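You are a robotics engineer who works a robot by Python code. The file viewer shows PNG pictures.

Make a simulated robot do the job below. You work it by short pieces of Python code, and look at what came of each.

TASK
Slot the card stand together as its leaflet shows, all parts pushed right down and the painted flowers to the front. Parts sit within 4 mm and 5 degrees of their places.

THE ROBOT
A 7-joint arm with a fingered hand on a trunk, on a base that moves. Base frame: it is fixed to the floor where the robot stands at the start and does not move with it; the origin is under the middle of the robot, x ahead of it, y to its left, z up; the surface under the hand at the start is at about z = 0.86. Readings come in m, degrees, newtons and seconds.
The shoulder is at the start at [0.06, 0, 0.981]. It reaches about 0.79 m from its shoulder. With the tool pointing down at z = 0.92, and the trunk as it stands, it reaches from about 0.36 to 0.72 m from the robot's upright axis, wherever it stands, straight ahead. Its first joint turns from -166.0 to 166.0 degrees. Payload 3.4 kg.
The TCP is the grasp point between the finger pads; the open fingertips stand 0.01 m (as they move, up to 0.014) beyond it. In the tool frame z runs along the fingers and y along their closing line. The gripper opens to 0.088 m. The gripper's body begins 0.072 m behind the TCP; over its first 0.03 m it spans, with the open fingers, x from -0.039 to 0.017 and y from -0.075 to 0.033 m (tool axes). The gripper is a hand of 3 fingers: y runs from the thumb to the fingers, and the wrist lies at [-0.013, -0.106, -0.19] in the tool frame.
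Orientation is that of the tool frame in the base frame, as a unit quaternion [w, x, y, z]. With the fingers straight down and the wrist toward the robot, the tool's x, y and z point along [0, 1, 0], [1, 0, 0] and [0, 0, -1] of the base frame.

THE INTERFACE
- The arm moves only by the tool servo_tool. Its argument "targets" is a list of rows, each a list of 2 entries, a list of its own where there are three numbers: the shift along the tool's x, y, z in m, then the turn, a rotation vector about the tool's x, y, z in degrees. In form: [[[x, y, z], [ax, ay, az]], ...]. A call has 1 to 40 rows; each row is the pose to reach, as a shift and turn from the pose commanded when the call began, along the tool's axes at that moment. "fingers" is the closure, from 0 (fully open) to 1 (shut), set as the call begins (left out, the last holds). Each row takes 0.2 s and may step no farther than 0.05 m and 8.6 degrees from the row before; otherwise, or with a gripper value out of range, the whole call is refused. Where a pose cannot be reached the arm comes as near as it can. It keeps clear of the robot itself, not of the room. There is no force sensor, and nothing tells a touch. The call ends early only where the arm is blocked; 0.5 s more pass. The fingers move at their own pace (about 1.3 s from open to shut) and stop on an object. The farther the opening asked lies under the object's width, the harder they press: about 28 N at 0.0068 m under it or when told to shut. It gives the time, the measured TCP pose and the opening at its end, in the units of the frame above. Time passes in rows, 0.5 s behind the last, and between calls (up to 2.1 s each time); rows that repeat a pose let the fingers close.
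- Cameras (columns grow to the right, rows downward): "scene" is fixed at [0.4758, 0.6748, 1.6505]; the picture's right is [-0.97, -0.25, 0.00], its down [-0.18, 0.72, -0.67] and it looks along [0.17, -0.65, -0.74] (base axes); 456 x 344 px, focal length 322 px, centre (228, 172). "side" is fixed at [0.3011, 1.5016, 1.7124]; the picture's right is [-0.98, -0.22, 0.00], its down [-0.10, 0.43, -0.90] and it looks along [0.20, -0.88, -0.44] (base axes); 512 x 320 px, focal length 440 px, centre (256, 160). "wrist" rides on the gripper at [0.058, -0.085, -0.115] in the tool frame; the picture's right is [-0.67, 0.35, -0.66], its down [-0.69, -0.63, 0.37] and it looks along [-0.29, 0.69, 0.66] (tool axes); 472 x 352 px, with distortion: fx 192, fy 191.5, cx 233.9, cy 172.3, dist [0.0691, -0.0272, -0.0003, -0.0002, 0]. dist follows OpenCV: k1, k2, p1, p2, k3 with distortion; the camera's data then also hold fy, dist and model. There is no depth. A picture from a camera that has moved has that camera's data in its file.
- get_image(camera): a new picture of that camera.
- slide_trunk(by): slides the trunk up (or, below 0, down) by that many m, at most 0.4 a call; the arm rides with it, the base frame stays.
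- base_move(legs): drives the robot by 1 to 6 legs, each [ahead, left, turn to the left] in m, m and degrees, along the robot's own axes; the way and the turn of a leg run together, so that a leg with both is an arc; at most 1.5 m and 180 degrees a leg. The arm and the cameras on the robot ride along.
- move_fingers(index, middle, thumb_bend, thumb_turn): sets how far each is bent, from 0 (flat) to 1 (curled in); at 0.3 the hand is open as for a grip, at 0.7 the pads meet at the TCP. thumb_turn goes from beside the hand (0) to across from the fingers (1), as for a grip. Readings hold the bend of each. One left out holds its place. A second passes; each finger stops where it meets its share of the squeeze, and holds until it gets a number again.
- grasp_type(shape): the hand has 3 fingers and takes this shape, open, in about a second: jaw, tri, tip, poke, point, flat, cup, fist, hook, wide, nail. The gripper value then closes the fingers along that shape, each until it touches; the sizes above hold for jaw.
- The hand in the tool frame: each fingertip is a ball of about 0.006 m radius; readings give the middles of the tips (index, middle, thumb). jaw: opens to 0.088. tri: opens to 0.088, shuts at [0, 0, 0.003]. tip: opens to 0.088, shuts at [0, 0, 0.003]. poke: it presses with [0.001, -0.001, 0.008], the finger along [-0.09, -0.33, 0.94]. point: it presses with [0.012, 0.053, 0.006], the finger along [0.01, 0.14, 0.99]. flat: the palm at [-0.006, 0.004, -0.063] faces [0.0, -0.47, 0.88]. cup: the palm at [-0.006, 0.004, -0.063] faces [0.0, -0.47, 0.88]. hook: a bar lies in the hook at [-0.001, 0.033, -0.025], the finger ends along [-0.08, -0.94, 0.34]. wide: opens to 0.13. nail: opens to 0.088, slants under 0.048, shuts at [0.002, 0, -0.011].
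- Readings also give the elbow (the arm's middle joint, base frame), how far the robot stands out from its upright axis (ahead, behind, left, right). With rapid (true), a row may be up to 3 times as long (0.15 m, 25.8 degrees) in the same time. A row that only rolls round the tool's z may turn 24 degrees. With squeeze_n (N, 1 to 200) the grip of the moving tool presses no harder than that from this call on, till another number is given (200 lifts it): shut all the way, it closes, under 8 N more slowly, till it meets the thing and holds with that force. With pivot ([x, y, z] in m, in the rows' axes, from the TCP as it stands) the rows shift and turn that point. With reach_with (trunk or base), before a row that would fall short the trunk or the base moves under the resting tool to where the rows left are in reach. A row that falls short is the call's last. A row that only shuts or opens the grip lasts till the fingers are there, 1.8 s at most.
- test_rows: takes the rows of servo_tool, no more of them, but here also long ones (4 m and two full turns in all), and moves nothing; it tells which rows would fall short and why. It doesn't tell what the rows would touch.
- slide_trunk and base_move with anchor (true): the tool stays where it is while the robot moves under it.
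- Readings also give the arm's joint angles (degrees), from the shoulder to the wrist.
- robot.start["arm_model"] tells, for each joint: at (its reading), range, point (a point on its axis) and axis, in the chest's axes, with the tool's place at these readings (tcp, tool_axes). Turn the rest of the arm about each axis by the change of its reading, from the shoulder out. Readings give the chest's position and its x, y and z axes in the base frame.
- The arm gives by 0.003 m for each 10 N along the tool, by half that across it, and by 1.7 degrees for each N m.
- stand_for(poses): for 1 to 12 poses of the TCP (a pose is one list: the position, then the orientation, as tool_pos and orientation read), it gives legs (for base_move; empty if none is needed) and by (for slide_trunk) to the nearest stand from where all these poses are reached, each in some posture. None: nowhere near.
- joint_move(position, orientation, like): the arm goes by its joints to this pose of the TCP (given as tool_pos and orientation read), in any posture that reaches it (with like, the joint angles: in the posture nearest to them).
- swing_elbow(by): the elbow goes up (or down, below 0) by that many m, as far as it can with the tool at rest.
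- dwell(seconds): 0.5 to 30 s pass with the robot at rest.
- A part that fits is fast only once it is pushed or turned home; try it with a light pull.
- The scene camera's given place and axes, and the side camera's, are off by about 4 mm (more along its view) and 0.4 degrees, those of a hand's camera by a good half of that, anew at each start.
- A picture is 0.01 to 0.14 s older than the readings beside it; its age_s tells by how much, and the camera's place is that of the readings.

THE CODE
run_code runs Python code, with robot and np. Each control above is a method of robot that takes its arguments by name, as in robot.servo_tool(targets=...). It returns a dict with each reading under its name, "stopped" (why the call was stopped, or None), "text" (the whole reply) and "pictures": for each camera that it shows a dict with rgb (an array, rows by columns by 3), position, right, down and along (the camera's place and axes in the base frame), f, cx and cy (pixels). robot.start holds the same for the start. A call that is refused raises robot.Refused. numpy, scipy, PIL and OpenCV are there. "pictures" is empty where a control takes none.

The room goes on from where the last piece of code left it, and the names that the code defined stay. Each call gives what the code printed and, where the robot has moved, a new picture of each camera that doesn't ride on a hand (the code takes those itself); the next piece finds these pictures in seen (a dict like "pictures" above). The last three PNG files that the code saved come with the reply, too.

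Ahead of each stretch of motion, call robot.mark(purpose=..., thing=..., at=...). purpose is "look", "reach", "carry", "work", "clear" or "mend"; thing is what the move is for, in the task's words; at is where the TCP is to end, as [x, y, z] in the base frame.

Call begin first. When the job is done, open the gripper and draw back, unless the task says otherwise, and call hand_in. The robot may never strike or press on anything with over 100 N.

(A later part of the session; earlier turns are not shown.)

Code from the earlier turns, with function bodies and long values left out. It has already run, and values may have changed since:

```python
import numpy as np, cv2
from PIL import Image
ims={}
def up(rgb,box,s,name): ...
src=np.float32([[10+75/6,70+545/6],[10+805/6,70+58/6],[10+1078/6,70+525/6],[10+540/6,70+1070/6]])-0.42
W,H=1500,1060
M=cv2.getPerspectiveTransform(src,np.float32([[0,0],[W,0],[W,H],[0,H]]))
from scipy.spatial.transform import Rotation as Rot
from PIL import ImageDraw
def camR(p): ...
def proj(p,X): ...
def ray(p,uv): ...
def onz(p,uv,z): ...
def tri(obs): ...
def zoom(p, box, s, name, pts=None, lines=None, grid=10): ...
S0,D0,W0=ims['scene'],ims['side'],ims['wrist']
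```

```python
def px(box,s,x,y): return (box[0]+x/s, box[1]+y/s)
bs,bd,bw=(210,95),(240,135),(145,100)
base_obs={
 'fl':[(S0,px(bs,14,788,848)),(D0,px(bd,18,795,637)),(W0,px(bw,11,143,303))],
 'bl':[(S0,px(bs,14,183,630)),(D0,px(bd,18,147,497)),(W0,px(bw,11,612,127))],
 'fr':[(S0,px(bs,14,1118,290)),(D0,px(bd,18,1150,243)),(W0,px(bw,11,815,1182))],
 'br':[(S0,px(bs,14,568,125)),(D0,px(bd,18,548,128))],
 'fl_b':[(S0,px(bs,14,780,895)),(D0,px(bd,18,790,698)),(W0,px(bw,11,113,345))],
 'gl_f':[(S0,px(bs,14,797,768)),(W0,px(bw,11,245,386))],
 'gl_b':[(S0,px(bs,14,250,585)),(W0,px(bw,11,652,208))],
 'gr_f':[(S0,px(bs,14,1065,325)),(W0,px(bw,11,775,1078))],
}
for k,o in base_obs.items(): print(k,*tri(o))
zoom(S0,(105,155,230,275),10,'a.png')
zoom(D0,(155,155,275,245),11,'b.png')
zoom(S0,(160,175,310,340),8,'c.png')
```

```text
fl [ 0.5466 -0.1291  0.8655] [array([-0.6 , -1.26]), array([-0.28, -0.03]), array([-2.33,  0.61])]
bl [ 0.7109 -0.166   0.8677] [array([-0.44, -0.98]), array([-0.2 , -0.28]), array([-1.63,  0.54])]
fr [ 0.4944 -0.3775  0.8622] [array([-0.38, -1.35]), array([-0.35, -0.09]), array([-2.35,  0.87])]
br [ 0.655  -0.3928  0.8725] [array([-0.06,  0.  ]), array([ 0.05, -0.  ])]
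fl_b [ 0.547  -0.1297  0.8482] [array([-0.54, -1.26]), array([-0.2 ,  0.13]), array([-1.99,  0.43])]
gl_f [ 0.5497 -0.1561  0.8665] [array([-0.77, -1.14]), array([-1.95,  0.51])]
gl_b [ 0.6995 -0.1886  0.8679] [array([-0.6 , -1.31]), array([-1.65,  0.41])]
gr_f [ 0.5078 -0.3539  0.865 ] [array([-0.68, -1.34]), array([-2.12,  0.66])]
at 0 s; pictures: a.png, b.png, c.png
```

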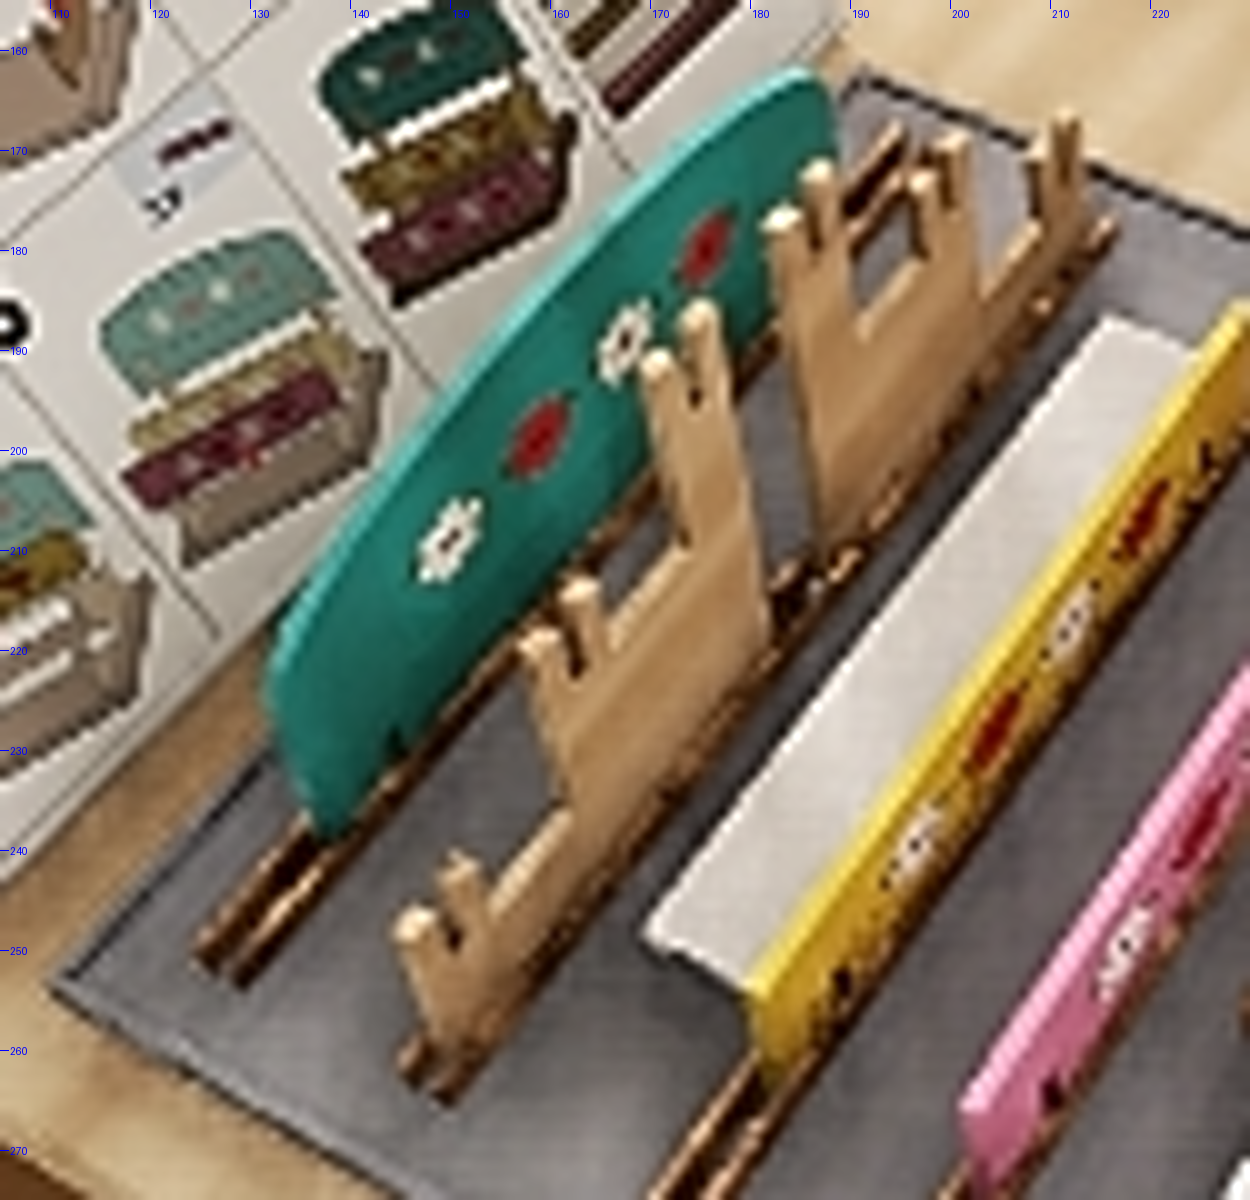

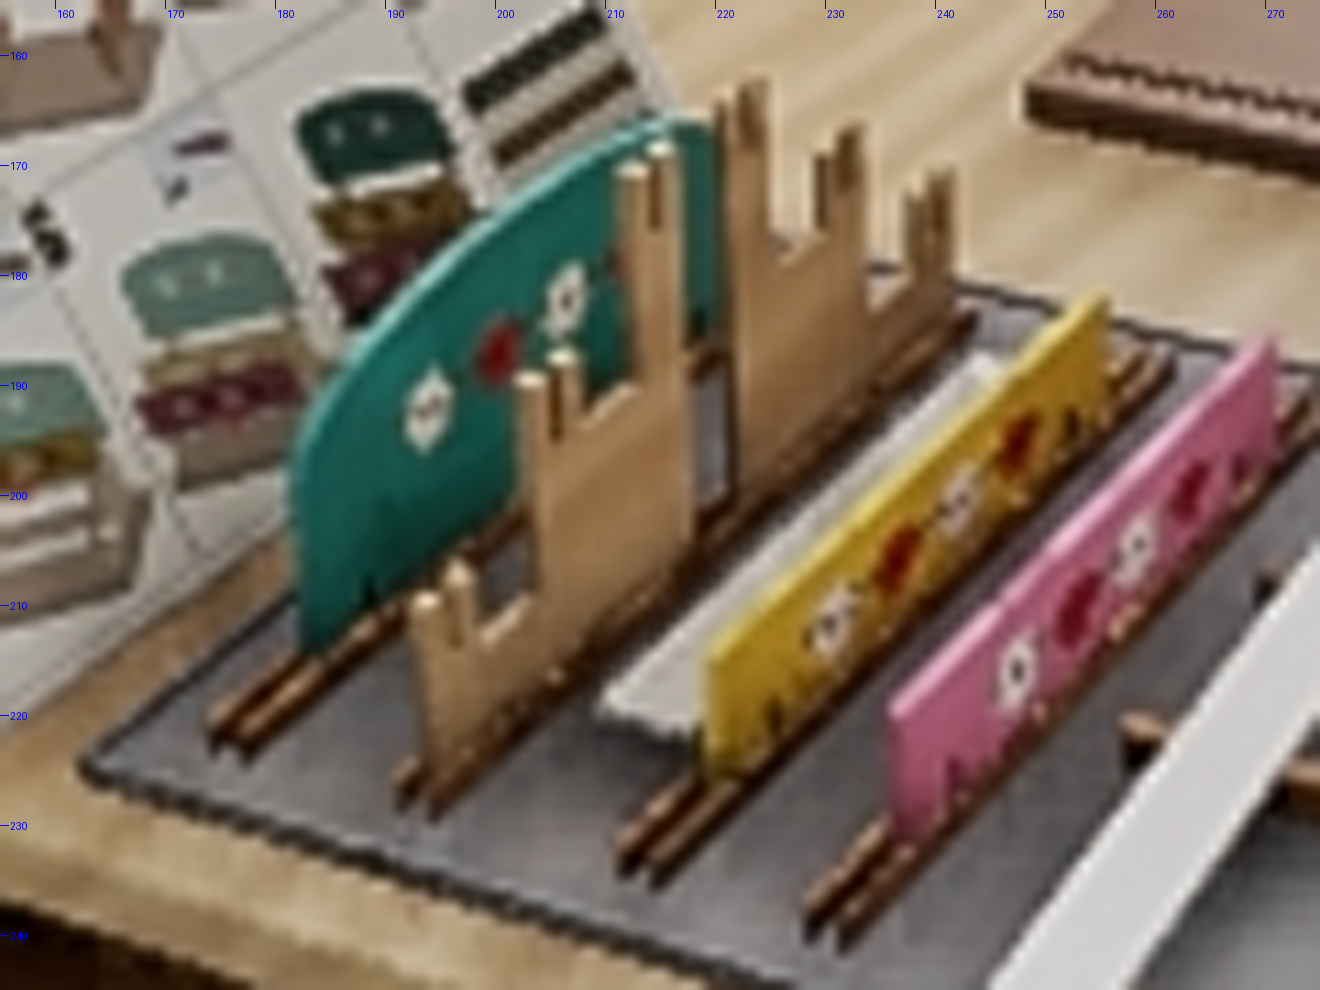

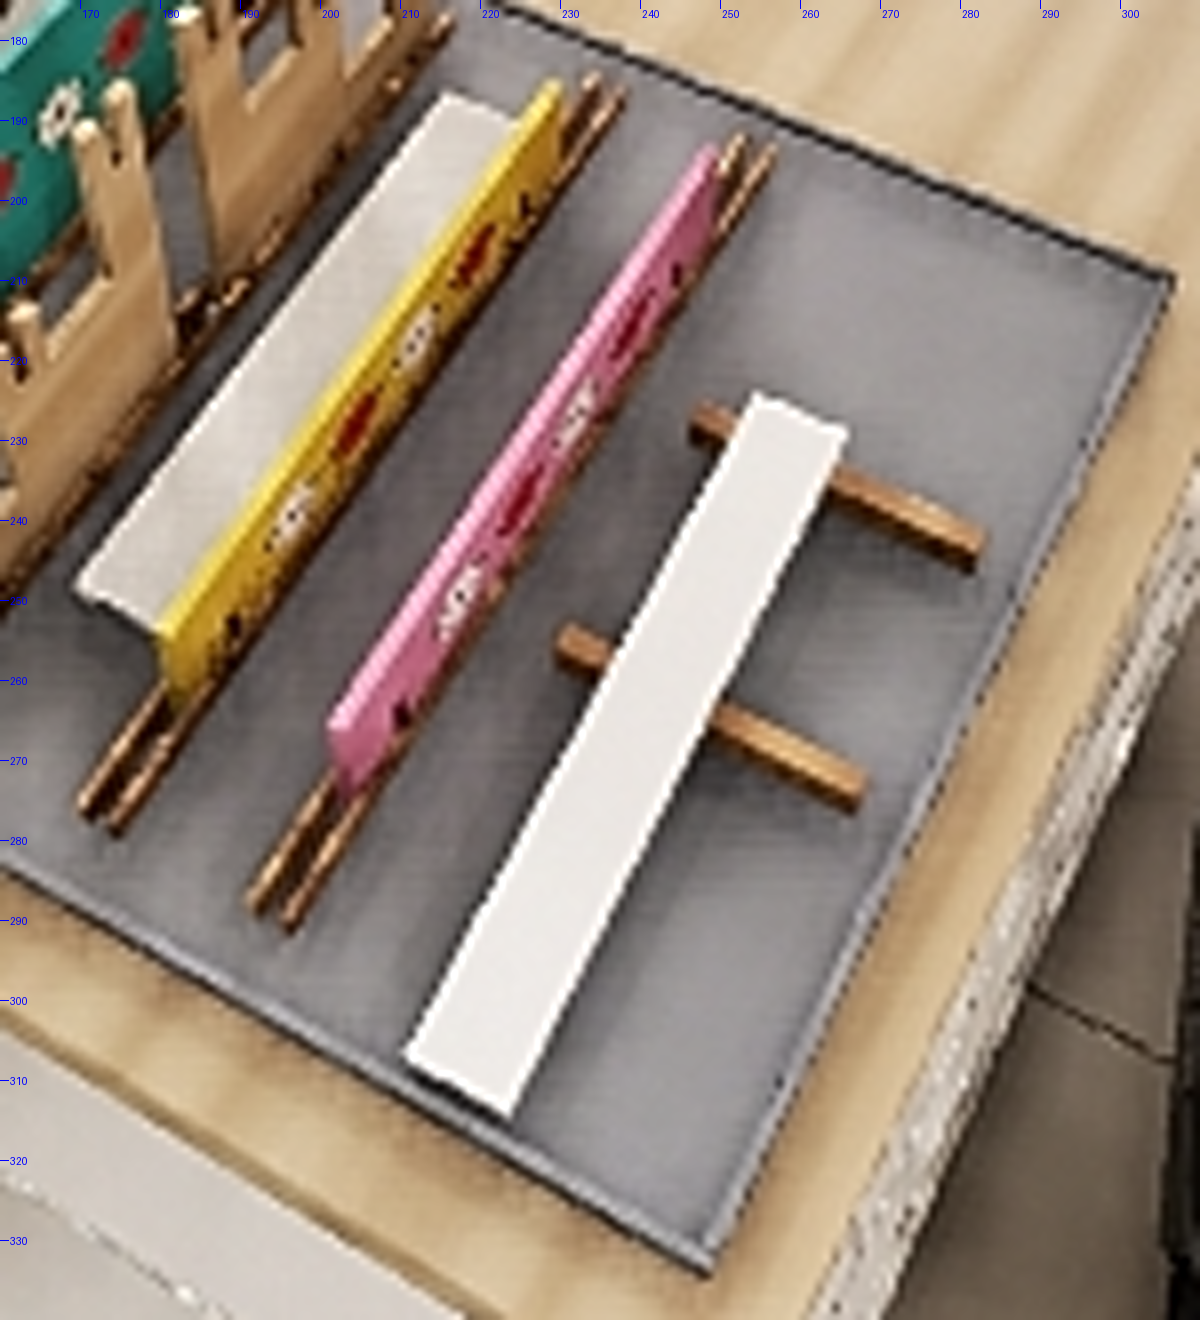

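```python
a_=lambda x,y:(S0,px((105,155),10,x,y)); b_=lambda x,y:(D0,px((155,155),11,x,y)); c_=lambda x,y:(S0,px((160,175),8,x,y))
d_=lambda x,y:(D0,px((100,105),6,x,y)); w_=lambda x,y:(W0,px((0,0),5,x,y))
obs={
's1_l0':[a_(412,920),b_(426,600)],'s1_l1':[a_(460,862),b_(458,572)],
's1_m0':[a_(540,640),b_(530,378)],'s1_m1':[a_(580,588),b_(563,357)],
's1_t0':[a_(657,360),b_(632,170)],'s1_t1':[a_(700,310),b_(660,150)],
's2_t1':[a_(782,218),b_(725,102)],'s2_t0':[a_(820,170),b_(755,85)],
's2_m1':[a_(920,180),b_(823,152)],'s2_m0':[a_(952,142),b_(850,128)],
's2_l1':[a_(1040,150),b_(915,195),w_(745,172)],'s2_l0':[a_(1065,118),b_(940,175),w_(778,205)],
'y_tl':[c_(165,635),b_(710,660)],'y_tr':[c_(553,83),b_(1100,298),w_(572,148)],
'p_tl':[c_(335,728),b_(897,712)],'p_tr':[c_(708,147),b_(1268,338),w_(413,130)],
'sh2_bl':[c_(75,587),b_(598,700)],'sh2_br':[c_(447,92),b_(980,352),w_(662,252)],
'sh1_bl':[c_(405,1055),d_(862,850)],'sh1_fl':[c_(510,1112),d_(918,866)],'sh1_br':[c_(757,393),d_(1055,588)],'sh1_fr':[c_(848,428),d_(1108,600)],
'tray_fl':[c_(710,1268),d_(1037,925)],'tray_fr':[c_(1175,272),d_(1305,562)],'tray_bl':[a_(52,985),d_(374,716)],'tray_br':[a_(862,68),w_(912,355)],
'pr_l':[c_(272,910),b_(828,922)],'pr_r':[c_(757,140),w_(465,328)],
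'yr_l':[c_(102,812),b_(640,860)],'yr_r':[c_(608,82),b_(1155,355),w_(607,322)],
'sr_l':[a_(427,1075),b_(417,790)],'sr_r':[a_(1100,220),w_(745,318)],
'gr_l':[a_(220,955),b_(230,728)],'gr_r':[a_(912,135),w_(843,318)],
'g_fw1':[a_(450,540),b_(428,408)],'g_fr1':[a_(540,437),b_(497,352)],'g_fw2':[a_(626,342),b_(565,300)],'g_fr2':[a_(705,248),w_(758,45)],
'y_fr2':[c_(473,258),b_(1018,445),w_(455,58)],'p_fr2':[c_(632,322),b_(1190,490),w_(288,35)],
'bat1_f':[c_(860,785),d_(1120,748)],'bat2_f':[c_(978,543),d_(1190,657)],'bat2_b':[c_(700,413),w_(175,45)],'bat1_b':[c_(565,637),d_(947,697)],
}
P={}
for k,o in obs.items():
    P[k],e=tri(o); print(k,P[k],e)
```

```text
s1_l0 [0.775  0.3339 0.9258] [array([-0.06, -0.01]), array([0.04, 0.01])]
s1_l1 [0.7711 0.3151 0.9246] [array([-0.27, -0.06]), array([0.2 , 0.06])]
s1_m0 [0.7585 0.2748 0.9717] [array([-0.49, -0.1 ]), array([0.36, 0.1 ])]
s1_m1 [0.7549 0.2562 0.9695] [array([-0.21, -0.04]), array([0.15, 0.04])]
s1_t0 [0.7438 0.2143 1.0153] [array([-0.2 , -0.04]), array([0.15, 0.04])]
s1_t1 [0.7406 0.194  1.0125] [array([-0.35, -0.07]), array([0.26, 0.06])]
s2_t1 [0.7295 0.1608 1.0148] [array([-0.17, -0.03]), array([0.13, 0.03])]
s2_t0 [0.7265 0.1388 1.0108] [array([0.01, 0.  ]), array([-0.01, -0.  ])]
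s2_m1 [0.7151 0.0991 0.9675] [array([-0.19, -0.03]), array([0.14, 0.02])]
s2_m0 [0.7095 0.0853 0.9705] [array([-0.13, -0.02]), array([0.1 , 0.02])]
s2_l1 [0.6991 0.0419 0.9252] [array([-0.44, -0.25]), array([ 0.02, -0.3 ]), array([-0.84,  0.36])]
s2_l0 [0.6965 0.0237 0.9249] [array([-0.44, -1.02]), array([-0.42, -0.46]), array([-2.23,  0.67])]
y_tl [0.6889 0.3245 0.9106] [array([-0.11, -0.02]), array([0.08, 0.01])]
y_tr [0.6268 0.0751 0.912 ] [array([-0.34, -0.29]), array([-0.48, -0.69]), array([-1.92,  0.75])]
p_tl [0.6265 0.3418 0.9123] [array([0.17, 0.02]), array([-0.13, -0.01])]
p_tr [0.5644 0.0913 0.9122] [array([-0.37, -0.17]), array([-0.39, -0.58]), array([-1.83,  0.66])]
sh2_bl [0.7353 0.2969 0.8717] [array([-0.06, -0.01]), array([0.05, 0.01])]
sh2_br [0.6752 0.0522 0.8689] [array([-0.19, -0.97]), array([-0.36,  0.03]), array([-1.48,  0.15])]
sh1_bl [0.5848 0.4149 0.8652] [array([0.12, 0.01]), array([-0.09, -0.01])]
sh1_fl [0.5513 0.4239 0.8671] [array([-0.43, -0.02]), array([0.32, 0.01])]
sh1_br [0.5263 0.177  0.8908] [array([ 0.18, -0.  ]), array([-0.14,  0.01])]
sh1_fr [0.4933 0.183  0.8905] [array([ 0.14, -0.  ]), array([-0.11,  0.01])]
tray_fl [0.4849 0.4487 0.86  ] [array([-0.02, -0.  ]), array([ 0.01, -0.  ])]
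tray_fr [0.3871 0.0676 0.8629] [array([ 0.15, -0.02]), array([-0.12,  0.03])]
tray_bl [0.8898 0.3437 0.8564] [array([0.03, 0.01]), array([-0.02, -0.01])]
tray_br [ 0.7908 -0.0394  0.8619] [array([-0.67, -1.32]), array([-1.57,  0.34])]
pr_l [0.6375 0.3824 0.8637] [array([0.1 , 0.01]), array([-0.08, -0.01])]
pr_r [0.5522 0.045  0.8649] [array([-0.3 , -0.33]), array([-0.74,  0.08])]
yr_l [0.7    0.366  0.8646] [array([-0.01, -0.  ]), array([0.01, 0.  ])]
yr_r [0.6156 0.0304 0.8644] [array([-0.37, -0.33]), array([-0.15, -0.26]), array([-1.12,  0.35])]
sr_l [0.7775 0.3464 0.8649] [array([-0.02, -0.  ]), array([0.02, 0.  ])]
sr_r [0.6913 0.0116 0.8655] [array([-0.65, -1.02]), array([-1.5 ,  0.25])]
gr_l [0.8456 0.3282 0.8656] [array([-0.02, -0.01]), array([0.02, 0.01])]
gr_r [ 0.7606 -0.0072  0.866 ] [array([-0.32, -0.56]), array([-0.72,  0.15])]
g_fw1 [0.8143 0.2225 0.9245] [array([-0.24, -0.06]), array([0.18, 0.06])]
g_fr1 [0.8041 0.1833 0.925 ] [array([-0.32, -0.07]), array([0.24, 0.07])]
g_fw2 [0.7931 0.1451 0.9255] [array([-0.32, -0.07]), array([0.24, 0.07])]
g_fr2 [0.7851 0.1031 0.9258] [array([-0.46, -0.83]), array([-1.06,  0.17])]
y_fr2 [0.64   0.1412 0.8877] [array([-0.32, -0.83]), array([-0.48, -0.24]), array([-2.05,  0.29])]
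p_fr2 [0.5773 0.1561 0.8877] [array([-0.4 , -0.31]), array([-0.3 , -0.37]), array([-1.65,  0.4 ])]
bat1_f [0.4673 0.299  0.8684] [array([ 0.23, -0.  ]), array([-0.18,  0.02])]
bat2_f [0.4421 0.2045 0.8715] [array([ 0.53, -0.03]), array([-0.41,  0.06])]
bat2_b [0.5487 0.1742 0.8688] [array([-0.74, -0.71]), array([-1.81,  0.03])]
bat1_b [0.5708 0.2728 0.8698] [array([0.21, 0.01]), array([-0.17, -0.  ])]
at 0 s; pictures: none, as the robot has not moved
```

```python
zoom(S0,(0,0,456,344),3,'a.png',grid=20)
zoom(D0,(90,0,512,320),3,'b.png',grid=20)
for uv in [(355,132),(199,83),(37,223),(262,343),(310,232)]: print(uv,onz(S0,uv,0.852))
for uv in [(358,157),(225,131),(101,212),(274,269)]: print(uv,onz(D0,uv,0.852))
print(onz(W0,(145,317),0.852))
def Rdown(yaw_deg):
    a=np.radians(yaw_deg); y=np.array([np.cos(a),np.sin(a),0]); z=np.array([0,0,-1.]); return np.stack([np.cross(y,z),y,z],1)
def quat(R):
    q=Rot.from_matrix(R).as_quat(); return [float(q[3]),float(q[0]),float(q[1]),float(q[2])]
def Rq(q): return Rot.from_quat([q[1],q[2],q[3],q[0]]).as_matrix()
def pose(p,yaw): return [float(v) for v in p]+quat(Rdown(yaw))
poses=[pose([0.757,0.265,0.94],-14),pose([0.757,0.265,1.08],-14),pose([0.712,0.092,0.94],-14),pose([0.803,0.165,0.93],-14),pose([0.803,0.165,1.1],-14),pose([0.54,0.3,0.87],-14),
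 pose([0.625,-0.172,0.94],78),pose([0.582,-0.37,0.94],-102),pose([0.66,-0.28,1.08],-12),pose([0.545,-0.26,0.93],-12)]
r=robot.stand_for(poses=poses); print(r['text'])
```

```text
(355, 132) [ 0.2416 -0.3449  0.852 ]
(199, 83) [ 0.9147 -0.5173  0.852 ]
(37, 223) [1.1475 0.3059 0.852 ]
(262, 343) [0.4518 0.4585 0.852 ]
(310, 232) [0.3705 0.1385 0.852 ]
(358, 157) [ 0.2434 -0.3598  0.852 ]
(225, 131) [ 0.9212 -0.5288  0.852 ]
(101, 212) [1.1401 0.3131 0.852 ]
(274, 269) [0.4748 0.4829 0.852 ]
[ 0.2414 -0.361   0.852 ]
legs: None
by: None
at 0 s; pictures: scene, side, a.png, b.png
```

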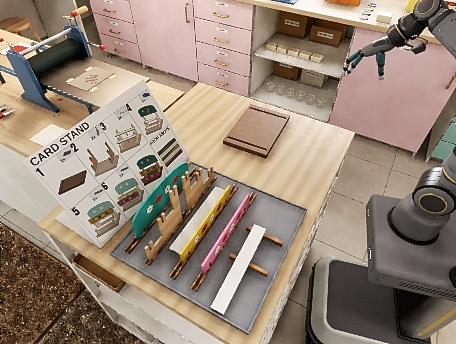

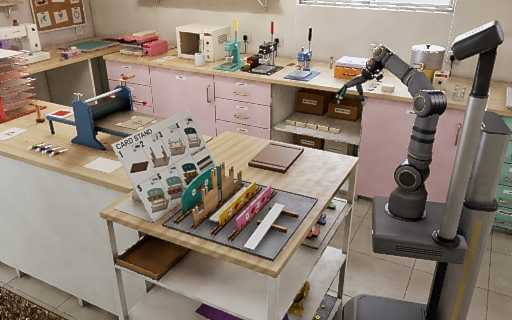

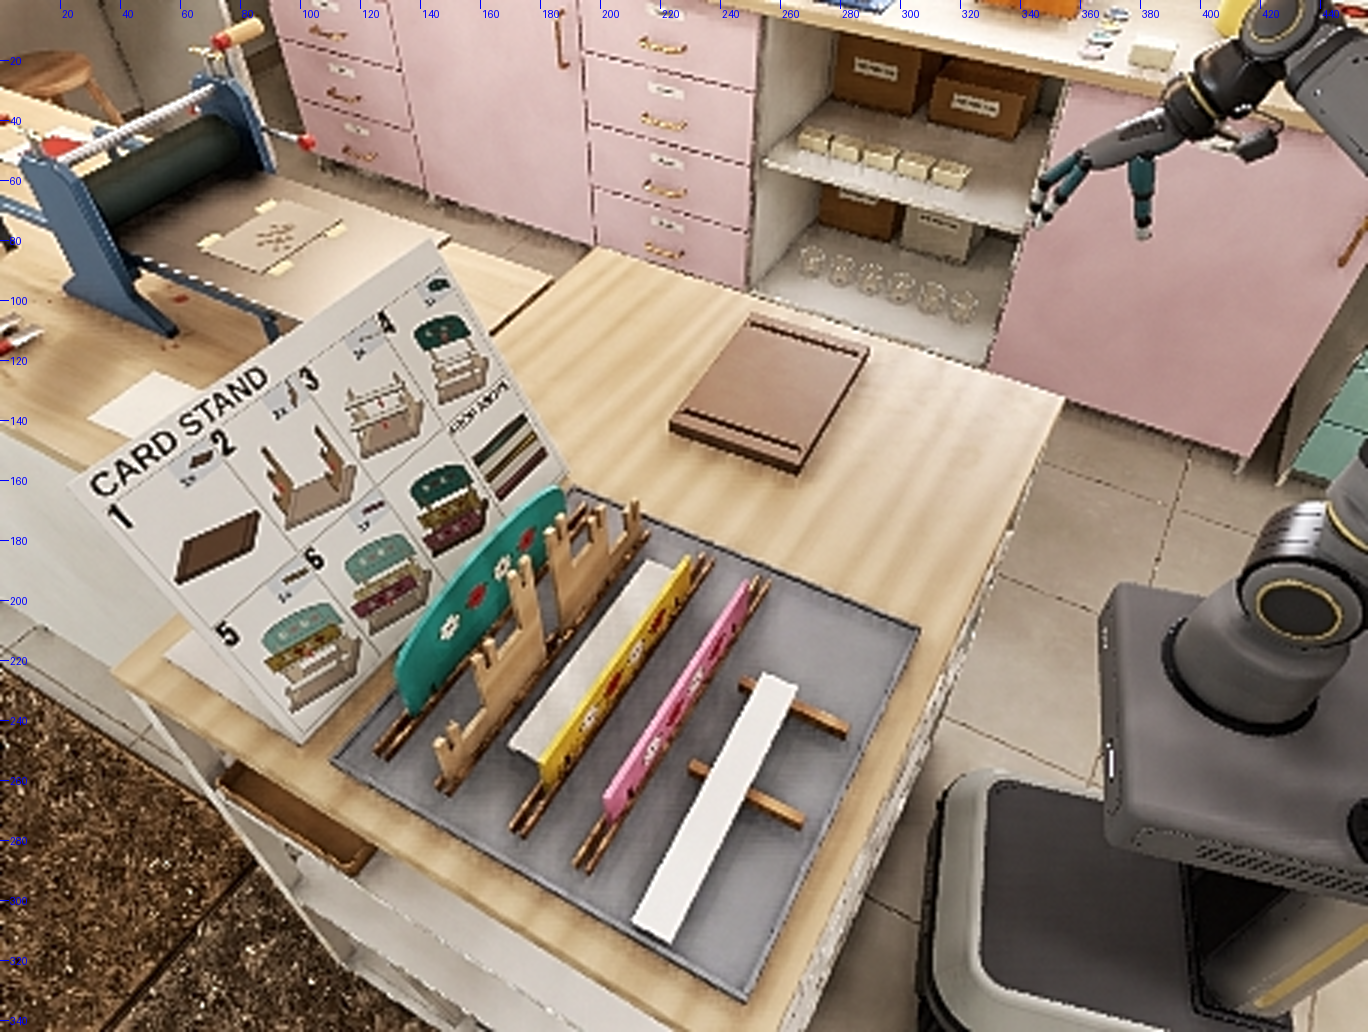

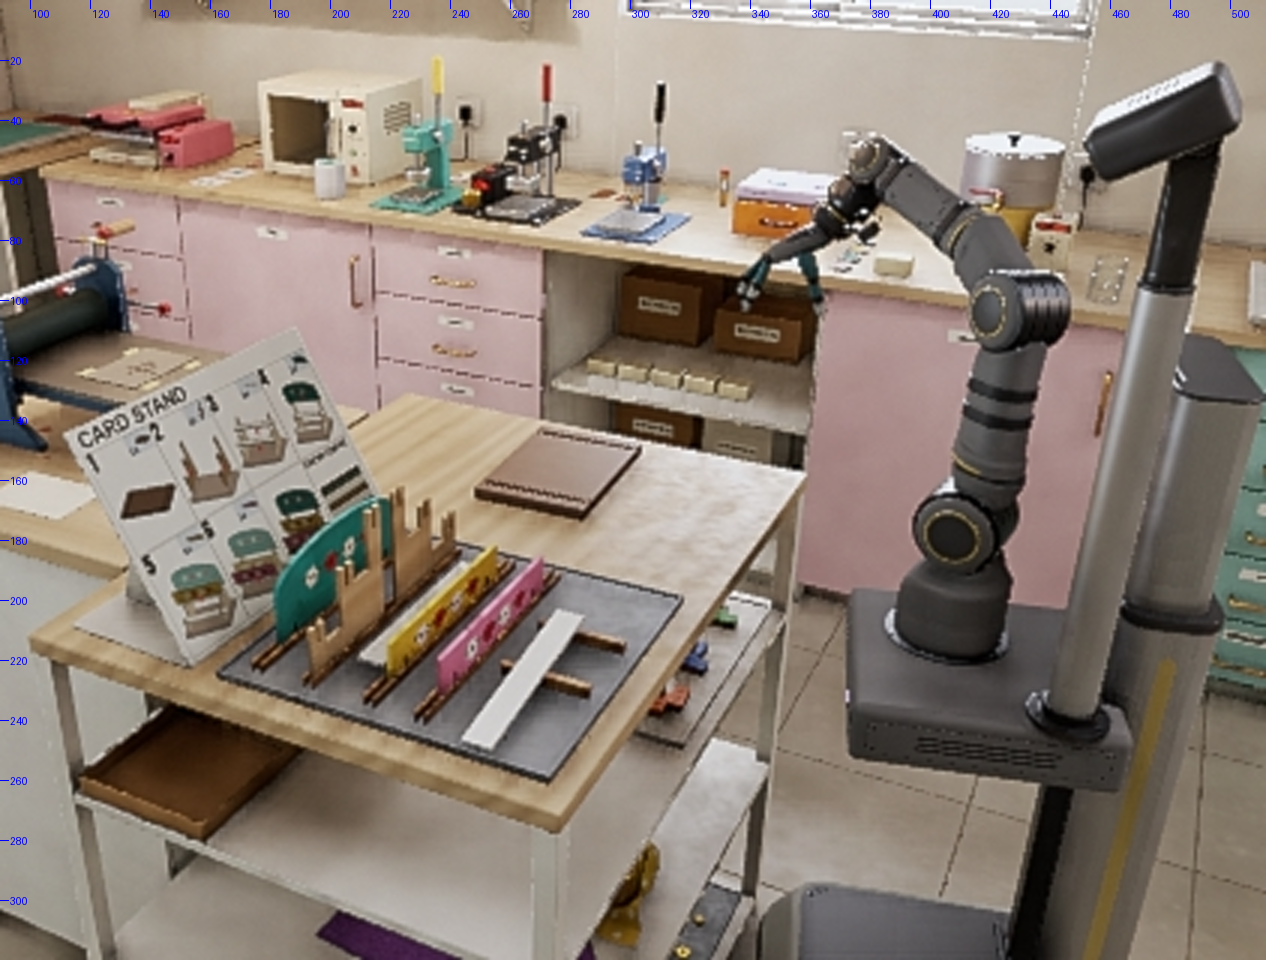

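```python
def rect(x0,x1,y0,y1,z): return [[x0,y0,z],[x1,y0,z],[x1,y1,z],[x0,y1,z],[x0,y0,z]]
zoom(S0,(270,220,456,344),7,'a.png',lines=[rect(-0.245,0.245,-0.24,0.24,0.1),rect(-0.245,0.245,-0.24,0.24,0.25)])
zoom(W0,(0,130,200,352),5,'b.png',lines=[[[0.245,-0.24,z],[0.245,0.24,z]] for z in (0.1,0.25)]+[[[0.245,-0.24,z],[0.1,-0.24,z]] for z in (0.1,0.25)])
zoom(D0,(250,200,512,320),5,'c.png',lines=[rect(-0.245,0.245,-0.24,0.24,0.1),rect(-0.245,0.245,-0.24,0.24,0.25)])
```

```text
at 0 s; pictures: a.png, b.png, c.png
```

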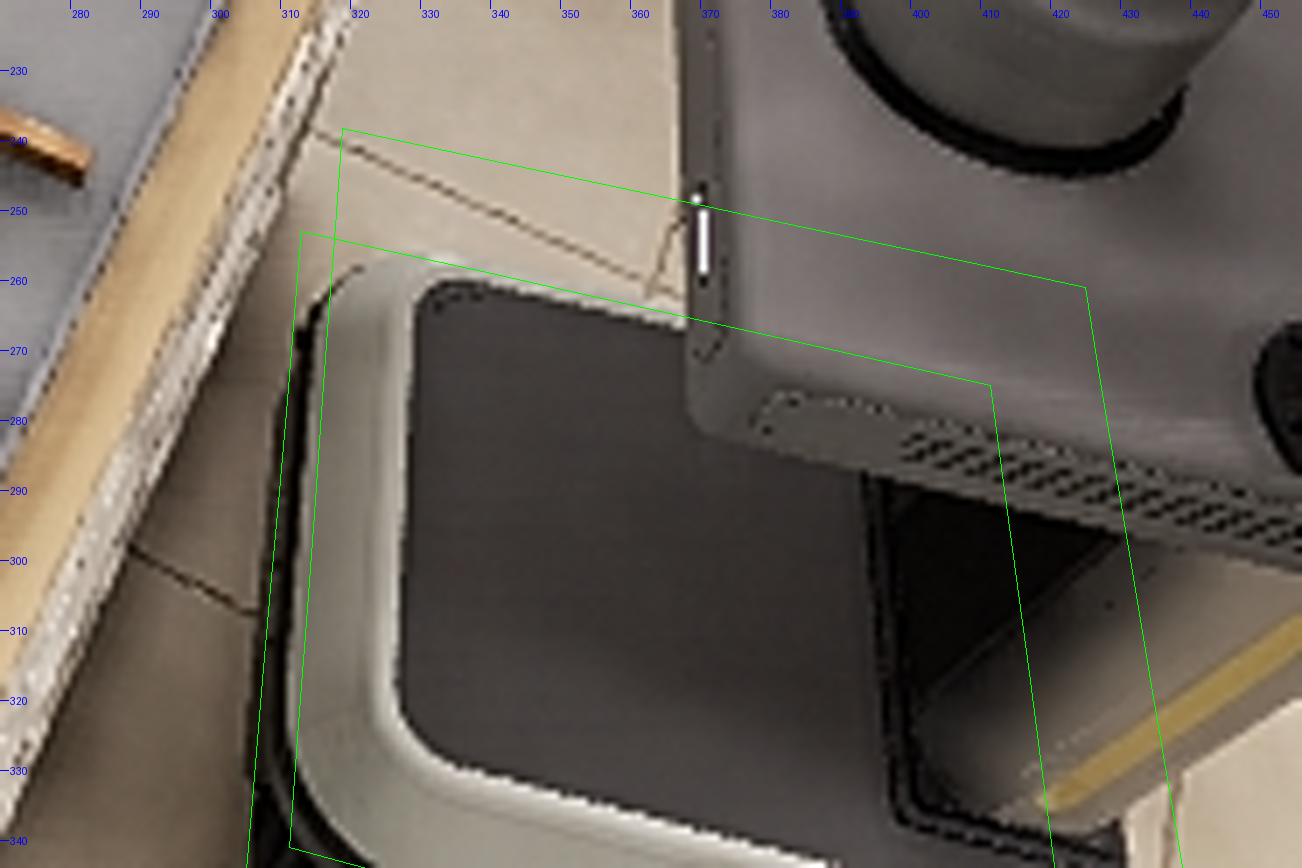

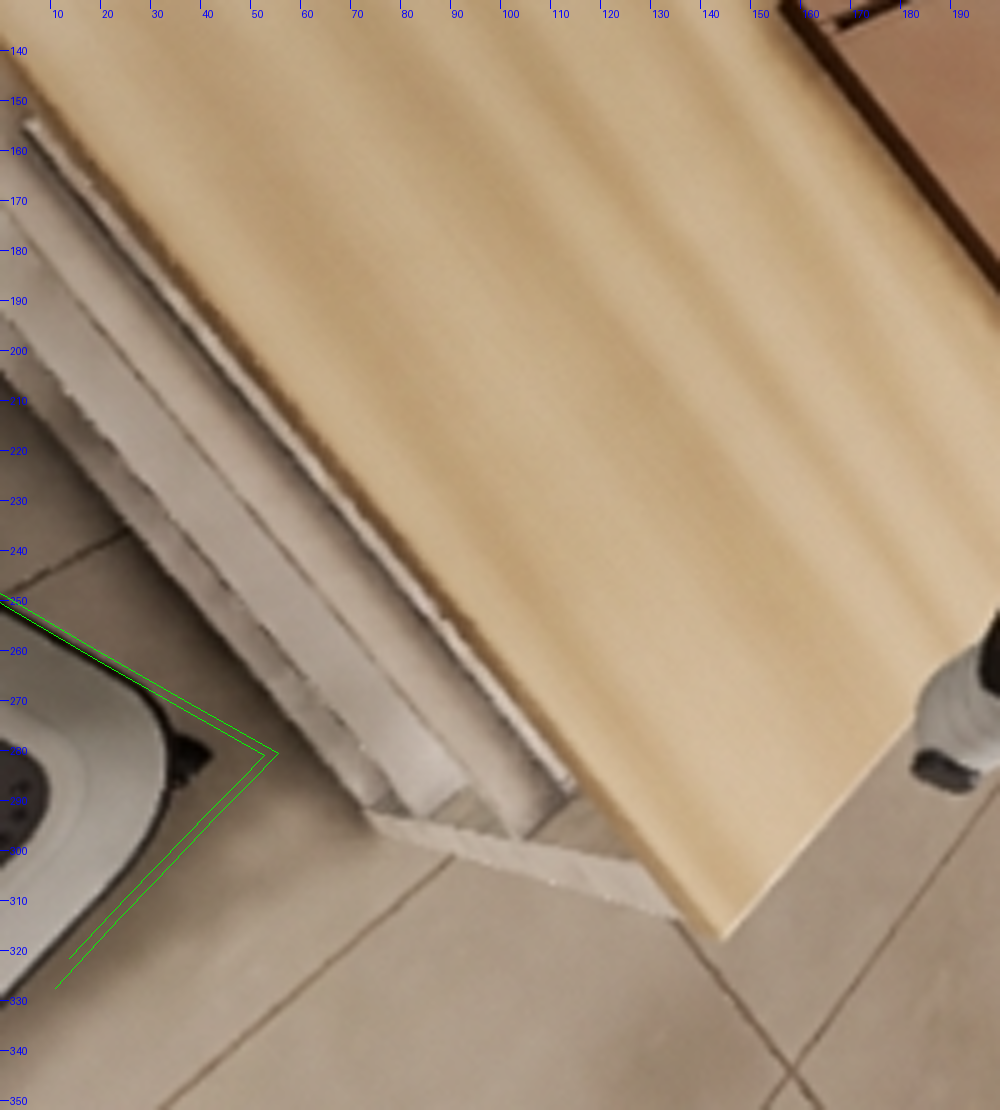

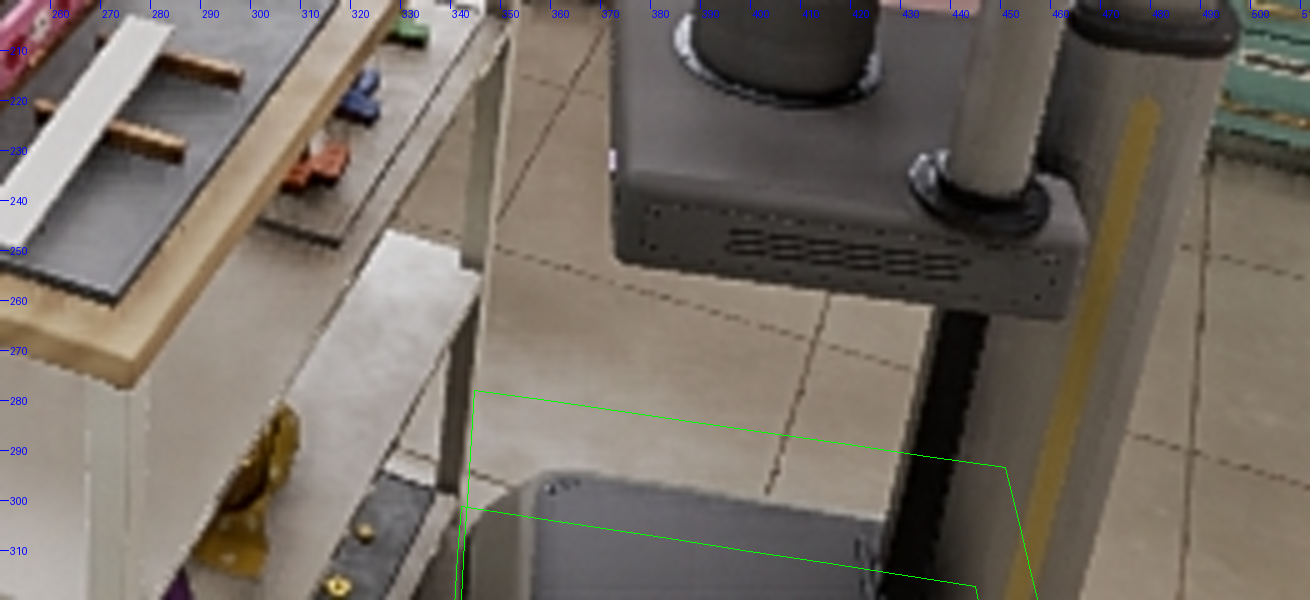

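```python
from scipy.optimize import least_squares
AM=robot.start['arm_model']
q0=np.array(AM['at']); AX=np.array(AM['axis']); AX/=np.linalg.norm(AX,axis=1)[:,None]; PT=np.array(AM['point']); RNG=np.array(AM['range'])
T0p=np.array(AM['tcp']); T0R=np.array(AM['tool_axes']).T
def fk(q,allp=False):
    R=np.eye(3); t=np.zeros(3); pts=[]
    for i in range(7):
        pts.append(R@PT[i]+t)
        Ri=Rot.from_rotvec(AX[i]*np.radians(q[i]-q0[i])).as_matrix()
        t=R@(PT[i]-Ri@PT[i])+t; R=R@Ri
    if allp: return R@T0p+t,R@T0R,np.array(pts)
    return R@T0p+t,R@T0R
def Rz(d): return Rot.from_euler('z',d,degrees=True).as_matrix()
def ik(p,R,stand,qi,w=0.002):
    x,y,h,z=stand; Rc=Rz(h); pc=Rc.T@(np.array(p)-[x,y,z]); Rl=Rc.T@R
    def f(q):
        pp,RR=fk(q); return np.concatenate([(pp-pc)*1000,Rot.from_matrix(RR.T@Rl).as_rotvec()*300,w*(q-qi)])
    s=least_squares(f,np.clip(qi,RNG[:,0]+1,RNG[:,1]-1),bounds=(RNG[:,0],RNG[:,1]))
    return s.x,np.linalg.norm(s.fun[:6])
TY=-14.3
V=Rz(TY)[:,0]; U=Rz(TY)[:,1]
def vu(v,u,z): return V*v+U*u+np.array([0,0,z])
def tovu(p): p=np.array(p); return np.stack([p@V,p@U,p[...,2]],-1)
def Rt(yaw,tilt=0,lean=0): return Rdown(yaw)@Rot.from_euler('y',tilt,degrees=True).as_matrix()@Rot.from_euler('x',lean,degrees=True).as_matrix()
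for k in P: print(k,tovu(P[k]))
def wrist(p,R): return np.array(p)+R@np.array([-0.013,-0.106,-0.19])
def check(stand_v,stand_u,z,plist):
    sp=vu(stand_v,stand_u,0); st=(sp[0],sp[1],TY,z)
    for n,p,R in plist:
        q,e=ik(p,R,st,q0); print(n,np.round(q),round(e,1),'wd',round(np.linalg.norm(wrist(p,R)-vu(stand_v+0.06,stand_u,z)),3))
plist=[('s2 pick',[0.712,0.092,0.94],Rt(TY,0)),('s2 pick20',[0.712,0.092,0.94],Rt(TY,20)),('s2 place20',[0.582,-0.37,0.94],Rt(-102,20)),('s2 place0',[0.582,-0.37,0.94],Rt(-102,0)),
('s1 pick',[0.757,0.265,0.94],Rt(TY,0)),('s1 pick-15',[0.757,0.265,0.94],Rt(TY,-15)),('s1 place-15',[0.625,-0.172,0.94],Rt(78,-15)),('s1 place0',[0.625,-0.172,0.94],Rt(78,0)),
('g pick',[0.803,0.165,0.94],Rt(TY,0)),('g place',[0.66,-0.28,1.07],Rt(-12,0))]
check(0.05,0.12,1.115,plist)
```

```text
s1_l0 [0.6685 0.515  0.9258]
s1_l1 [0.6693 0.4958 0.9246]
s1_m0 [0.6671 0.4537 0.9717]
s1_m1 [0.6682 0.4347 0.9695]
s1_t0 [0.6678 0.3914 1.0153]
s1_t1 [0.6697 0.3709 1.0125]
s2_t1 [0.6671 0.336  1.0148]
s2_t0 [0.6697 0.3139 1.0108]
s2_m1 [0.6684 0.2727 0.9675]
s2_m0 [0.6664 0.2579 0.9705]
s2_l1 [0.6671 0.2133 0.9252]
s2_l0 [0.6691 0.195  0.9249]
y_tl [0.5874 0.4846 0.9106]
y_tr [0.5888 0.2276 0.912 ]
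p_tl [0.5227 0.486  0.9123]
p_tr [0.5243 0.2279 0.9122]
sh2_bl [0.6392 0.4693 0.8717]
sh2_br [0.6414 0.2174 0.8689]
sh1_bl [0.4642 0.5465 0.8652]
sh1_fl [0.4295 0.5469 0.8671]
sh1_br [0.4662 0.3015 0.8908]
sh1_fr [0.4328 0.2992 0.8905]
tray_fl [0.359  0.5546 0.86  ]
tray_fr [0.3584 0.1611 0.8629]
tray_bl [0.7773 0.5528 0.8564]
tray_br [0.776  0.1571 0.8619]
pr_l [0.5233 0.528  0.8637]
pr_r [0.5239 0.18   0.8649]
yr_l [0.5879 0.5276 0.8646]
yr_r [0.589  0.1815 0.8644]
sr_l [0.6679 0.5277 0.8649]
sr_r [0.6671 0.182  0.8655]
gr_l [0.7383 0.5269 0.8656]
gr_r [0.7388 0.1809 0.866 ]
g_fw1 [0.7341 0.4167 0.9245]
g_fr1 [0.7339 0.3762 0.925 ]
g_fw2 [0.7327 0.3365 0.9255]
g_fr2 [0.7353 0.2938 0.9258]
y_fr2 [0.5852 0.2949 0.8877]
p_fr2 [0.5208 0.2939 0.8877]
bat1_f [0.3789 0.4051 0.8684]
bat2_f [0.3779 0.3074 0.8715]
bat2_b [0.4887 0.3043 0.8688]
bat1_b [0.4858 0.4054 0.8698]
s2 pick [-42.  48. -36.  85.  34.  21.  -5.] 0.0 wd 0.47
s2 pick20 [-13.  41.  -6.  89.  57.  16. -34.] 0.0 wd 0.456
s2 place20 [ -3.  69. -58.  65.  41.  33.  53.] 0.0 wd 0.519
s2 place0 [ 18.  84. -50.  14.  16.  70.  66.] 0.4 wd 0.576
s1 pick [-52.  68. -43.  49.  22.  41.  31.] 0.0 wd 0.549
s1 pick-15 [-40.  81. -10.  14. -26.  65.  42.] 2.4 wd 0.578
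s1 place-15 [  24.   66.   -3.   41.   42.   82. -133.] 0.0 wd 0.56
s1 place0 [  25.   81.   10.   14.   24.   98. -113.] 23.0 wd 0.604
g pick [-34.  74. -37.  32.  24.  44.  21.] 0.0 wd 0.568
g place [ 20.  59. -21.  31.  40.  61. -39.] 0.0 wd 0.57
at 0 s; pictures: none, as the robot has not moved
```

```python
LOG=[]; PICS={'W0':W0,'S0':S0,'D0':D0}
last=robot.start
def upd(r,show=True):
    global last
    last=r
    LOG.append({k:v for k,v in r.items() if k not in('pictures','text')})
    if show:
        p=np.array(r['tool_pos']); 
        print('t',r['time_s'],'stop',r['stopped'],'pos',p,'vu',tovu(p),'q',r['orientation'],'open',r['opening'],'\n  joints',r['joint angles'],'robot',r['robot x, y, heading'],'chest',r['chest position'],'\n  tips',r['fingertips'],'bend',r['bend'])
    return r
def snap(name,cam='wrist'):
    r=robot.get_image(camera=cam); p=r['pictures'][cam]
    p['tool_pos']=np.array(r['tool_pos']) if 'tool_pos' in r else np.array(last['tool_pos'])
    p['toolR']=Rq(r['orientation'] if 'orientation' in r else last['orientation'])
    p['tips']=np.array(r.get('fingertips',last['fingertips'])); p['cam']=cam
    PICS[name]=p; return p
W0['tool_pos']=np.array(robot.start['tool_pos']); W0['toolR']=Rq(robot.start['orientation']); W0['tips']=np.array(robot.start['fingertips']); W0['cam']='wrist'; S0['cam']='scene'; D0['cam']='side'
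robot.mark(purpose='reach',thing='first side piece',at=[0.757,0.265,0.94])
tgt=vu(0.045,0.22,0); al=Rz(7.15)@tgt
print(tgt,al)
r=upd(robot.base_move(legs=[[float(al[0]),float(al[1]),TY]]))
print(r['text'])
print(tovu(np.array(r['robot x, y, heading'])))
snap('W1')
r=upd(robot.slide_trunk(by=0.12))
snap('W2')
zoom(PICS['W1'],(0,0,472,352),2,'a.png',grid=0);zoom(PICS['W2'],(0,0,472,352),2,'b.png',grid=0)
```

```text
[0.0979 0.2021 0.    ] [0.072  0.2127 0.    ]
t 1.8 stop None pos [ 0.3228 -0.1215  1.1507] vu [ 0.3428 -0.038   1.1507] q [0.0, 0.792, 0.611, 0.0] open 0.0874 
  joints [22.9, -9.1, -34.6, 85.5, 25.9, 81.7, -57.2] robot [0.1001, 0.2011, -14.4] chest [0.0972, 0.1995, 0.9815] 
  tips [[0.0052, 0.0493, 0.0021], [-0.0093, 0.0509, 0.0028], [-0.0002, -0.0495, 0.0019]] bend [0.3, 0.3, 0.3, 0.97]
time_s: 1.8
tool_pos: [0.3228, -0.1215, 1.1507]
orientation: [0.0, 0.792, 0.611, 0.0]
opening: 0.0874
shape: jaw
bend: [0.3, 0.3, 0.3, 0.97]
fingertips: [[0.0052, 0.0493, 0.0021], [-0.0093, 0.0509, 0.0028], [-0.0002, -0.0495, 0.0019]]
joint angles: [22.9, -9.1, -34.6, 85.5, 25.9, 81.7, -57.2]
elbow: [0.1358, 0.1768, 1.2416]
trunk travel left (down, up): [-0.454, 0.136]
robot x, y, heading: [0.1001, 0.2011, -14.4]
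stands out: [0.362, 0.274, 0.263, 0.316]
chest position: [0.0972, 0.1995, 0.9815]
chest axes: [[0.9679, -0.2515, 0.001], [0.2515, 0.9679, 0.0004], [-0.0011, -0.0002, 1.0]]
[  0.0473   0.2196 -14.4   ]
t 3.9 stop None pos [ 0.3235 -0.1206  1.2698] vu [ 0.3433 -0.037   1.2698] q [0.0, 0.791, 0.612, 0.0] open 0.0874 
  joints [22.3, -9.3, -35.0, 85.6, 25.7, 81.6, -57.1] robot [0.0999, 0.2009, -14.3] chest [0.0981, 0.1998, 1.0997] 
  tips [[0.0052, 0.0493, 0.0021], [-0.0093, 0.0509, 0.0028], [-0.0002, -0.0495, 0.0019]] bend [0.3, 0.3, 0.3, 0.97]
at 4 s; pictures: scene, side, a.png, b.png
```

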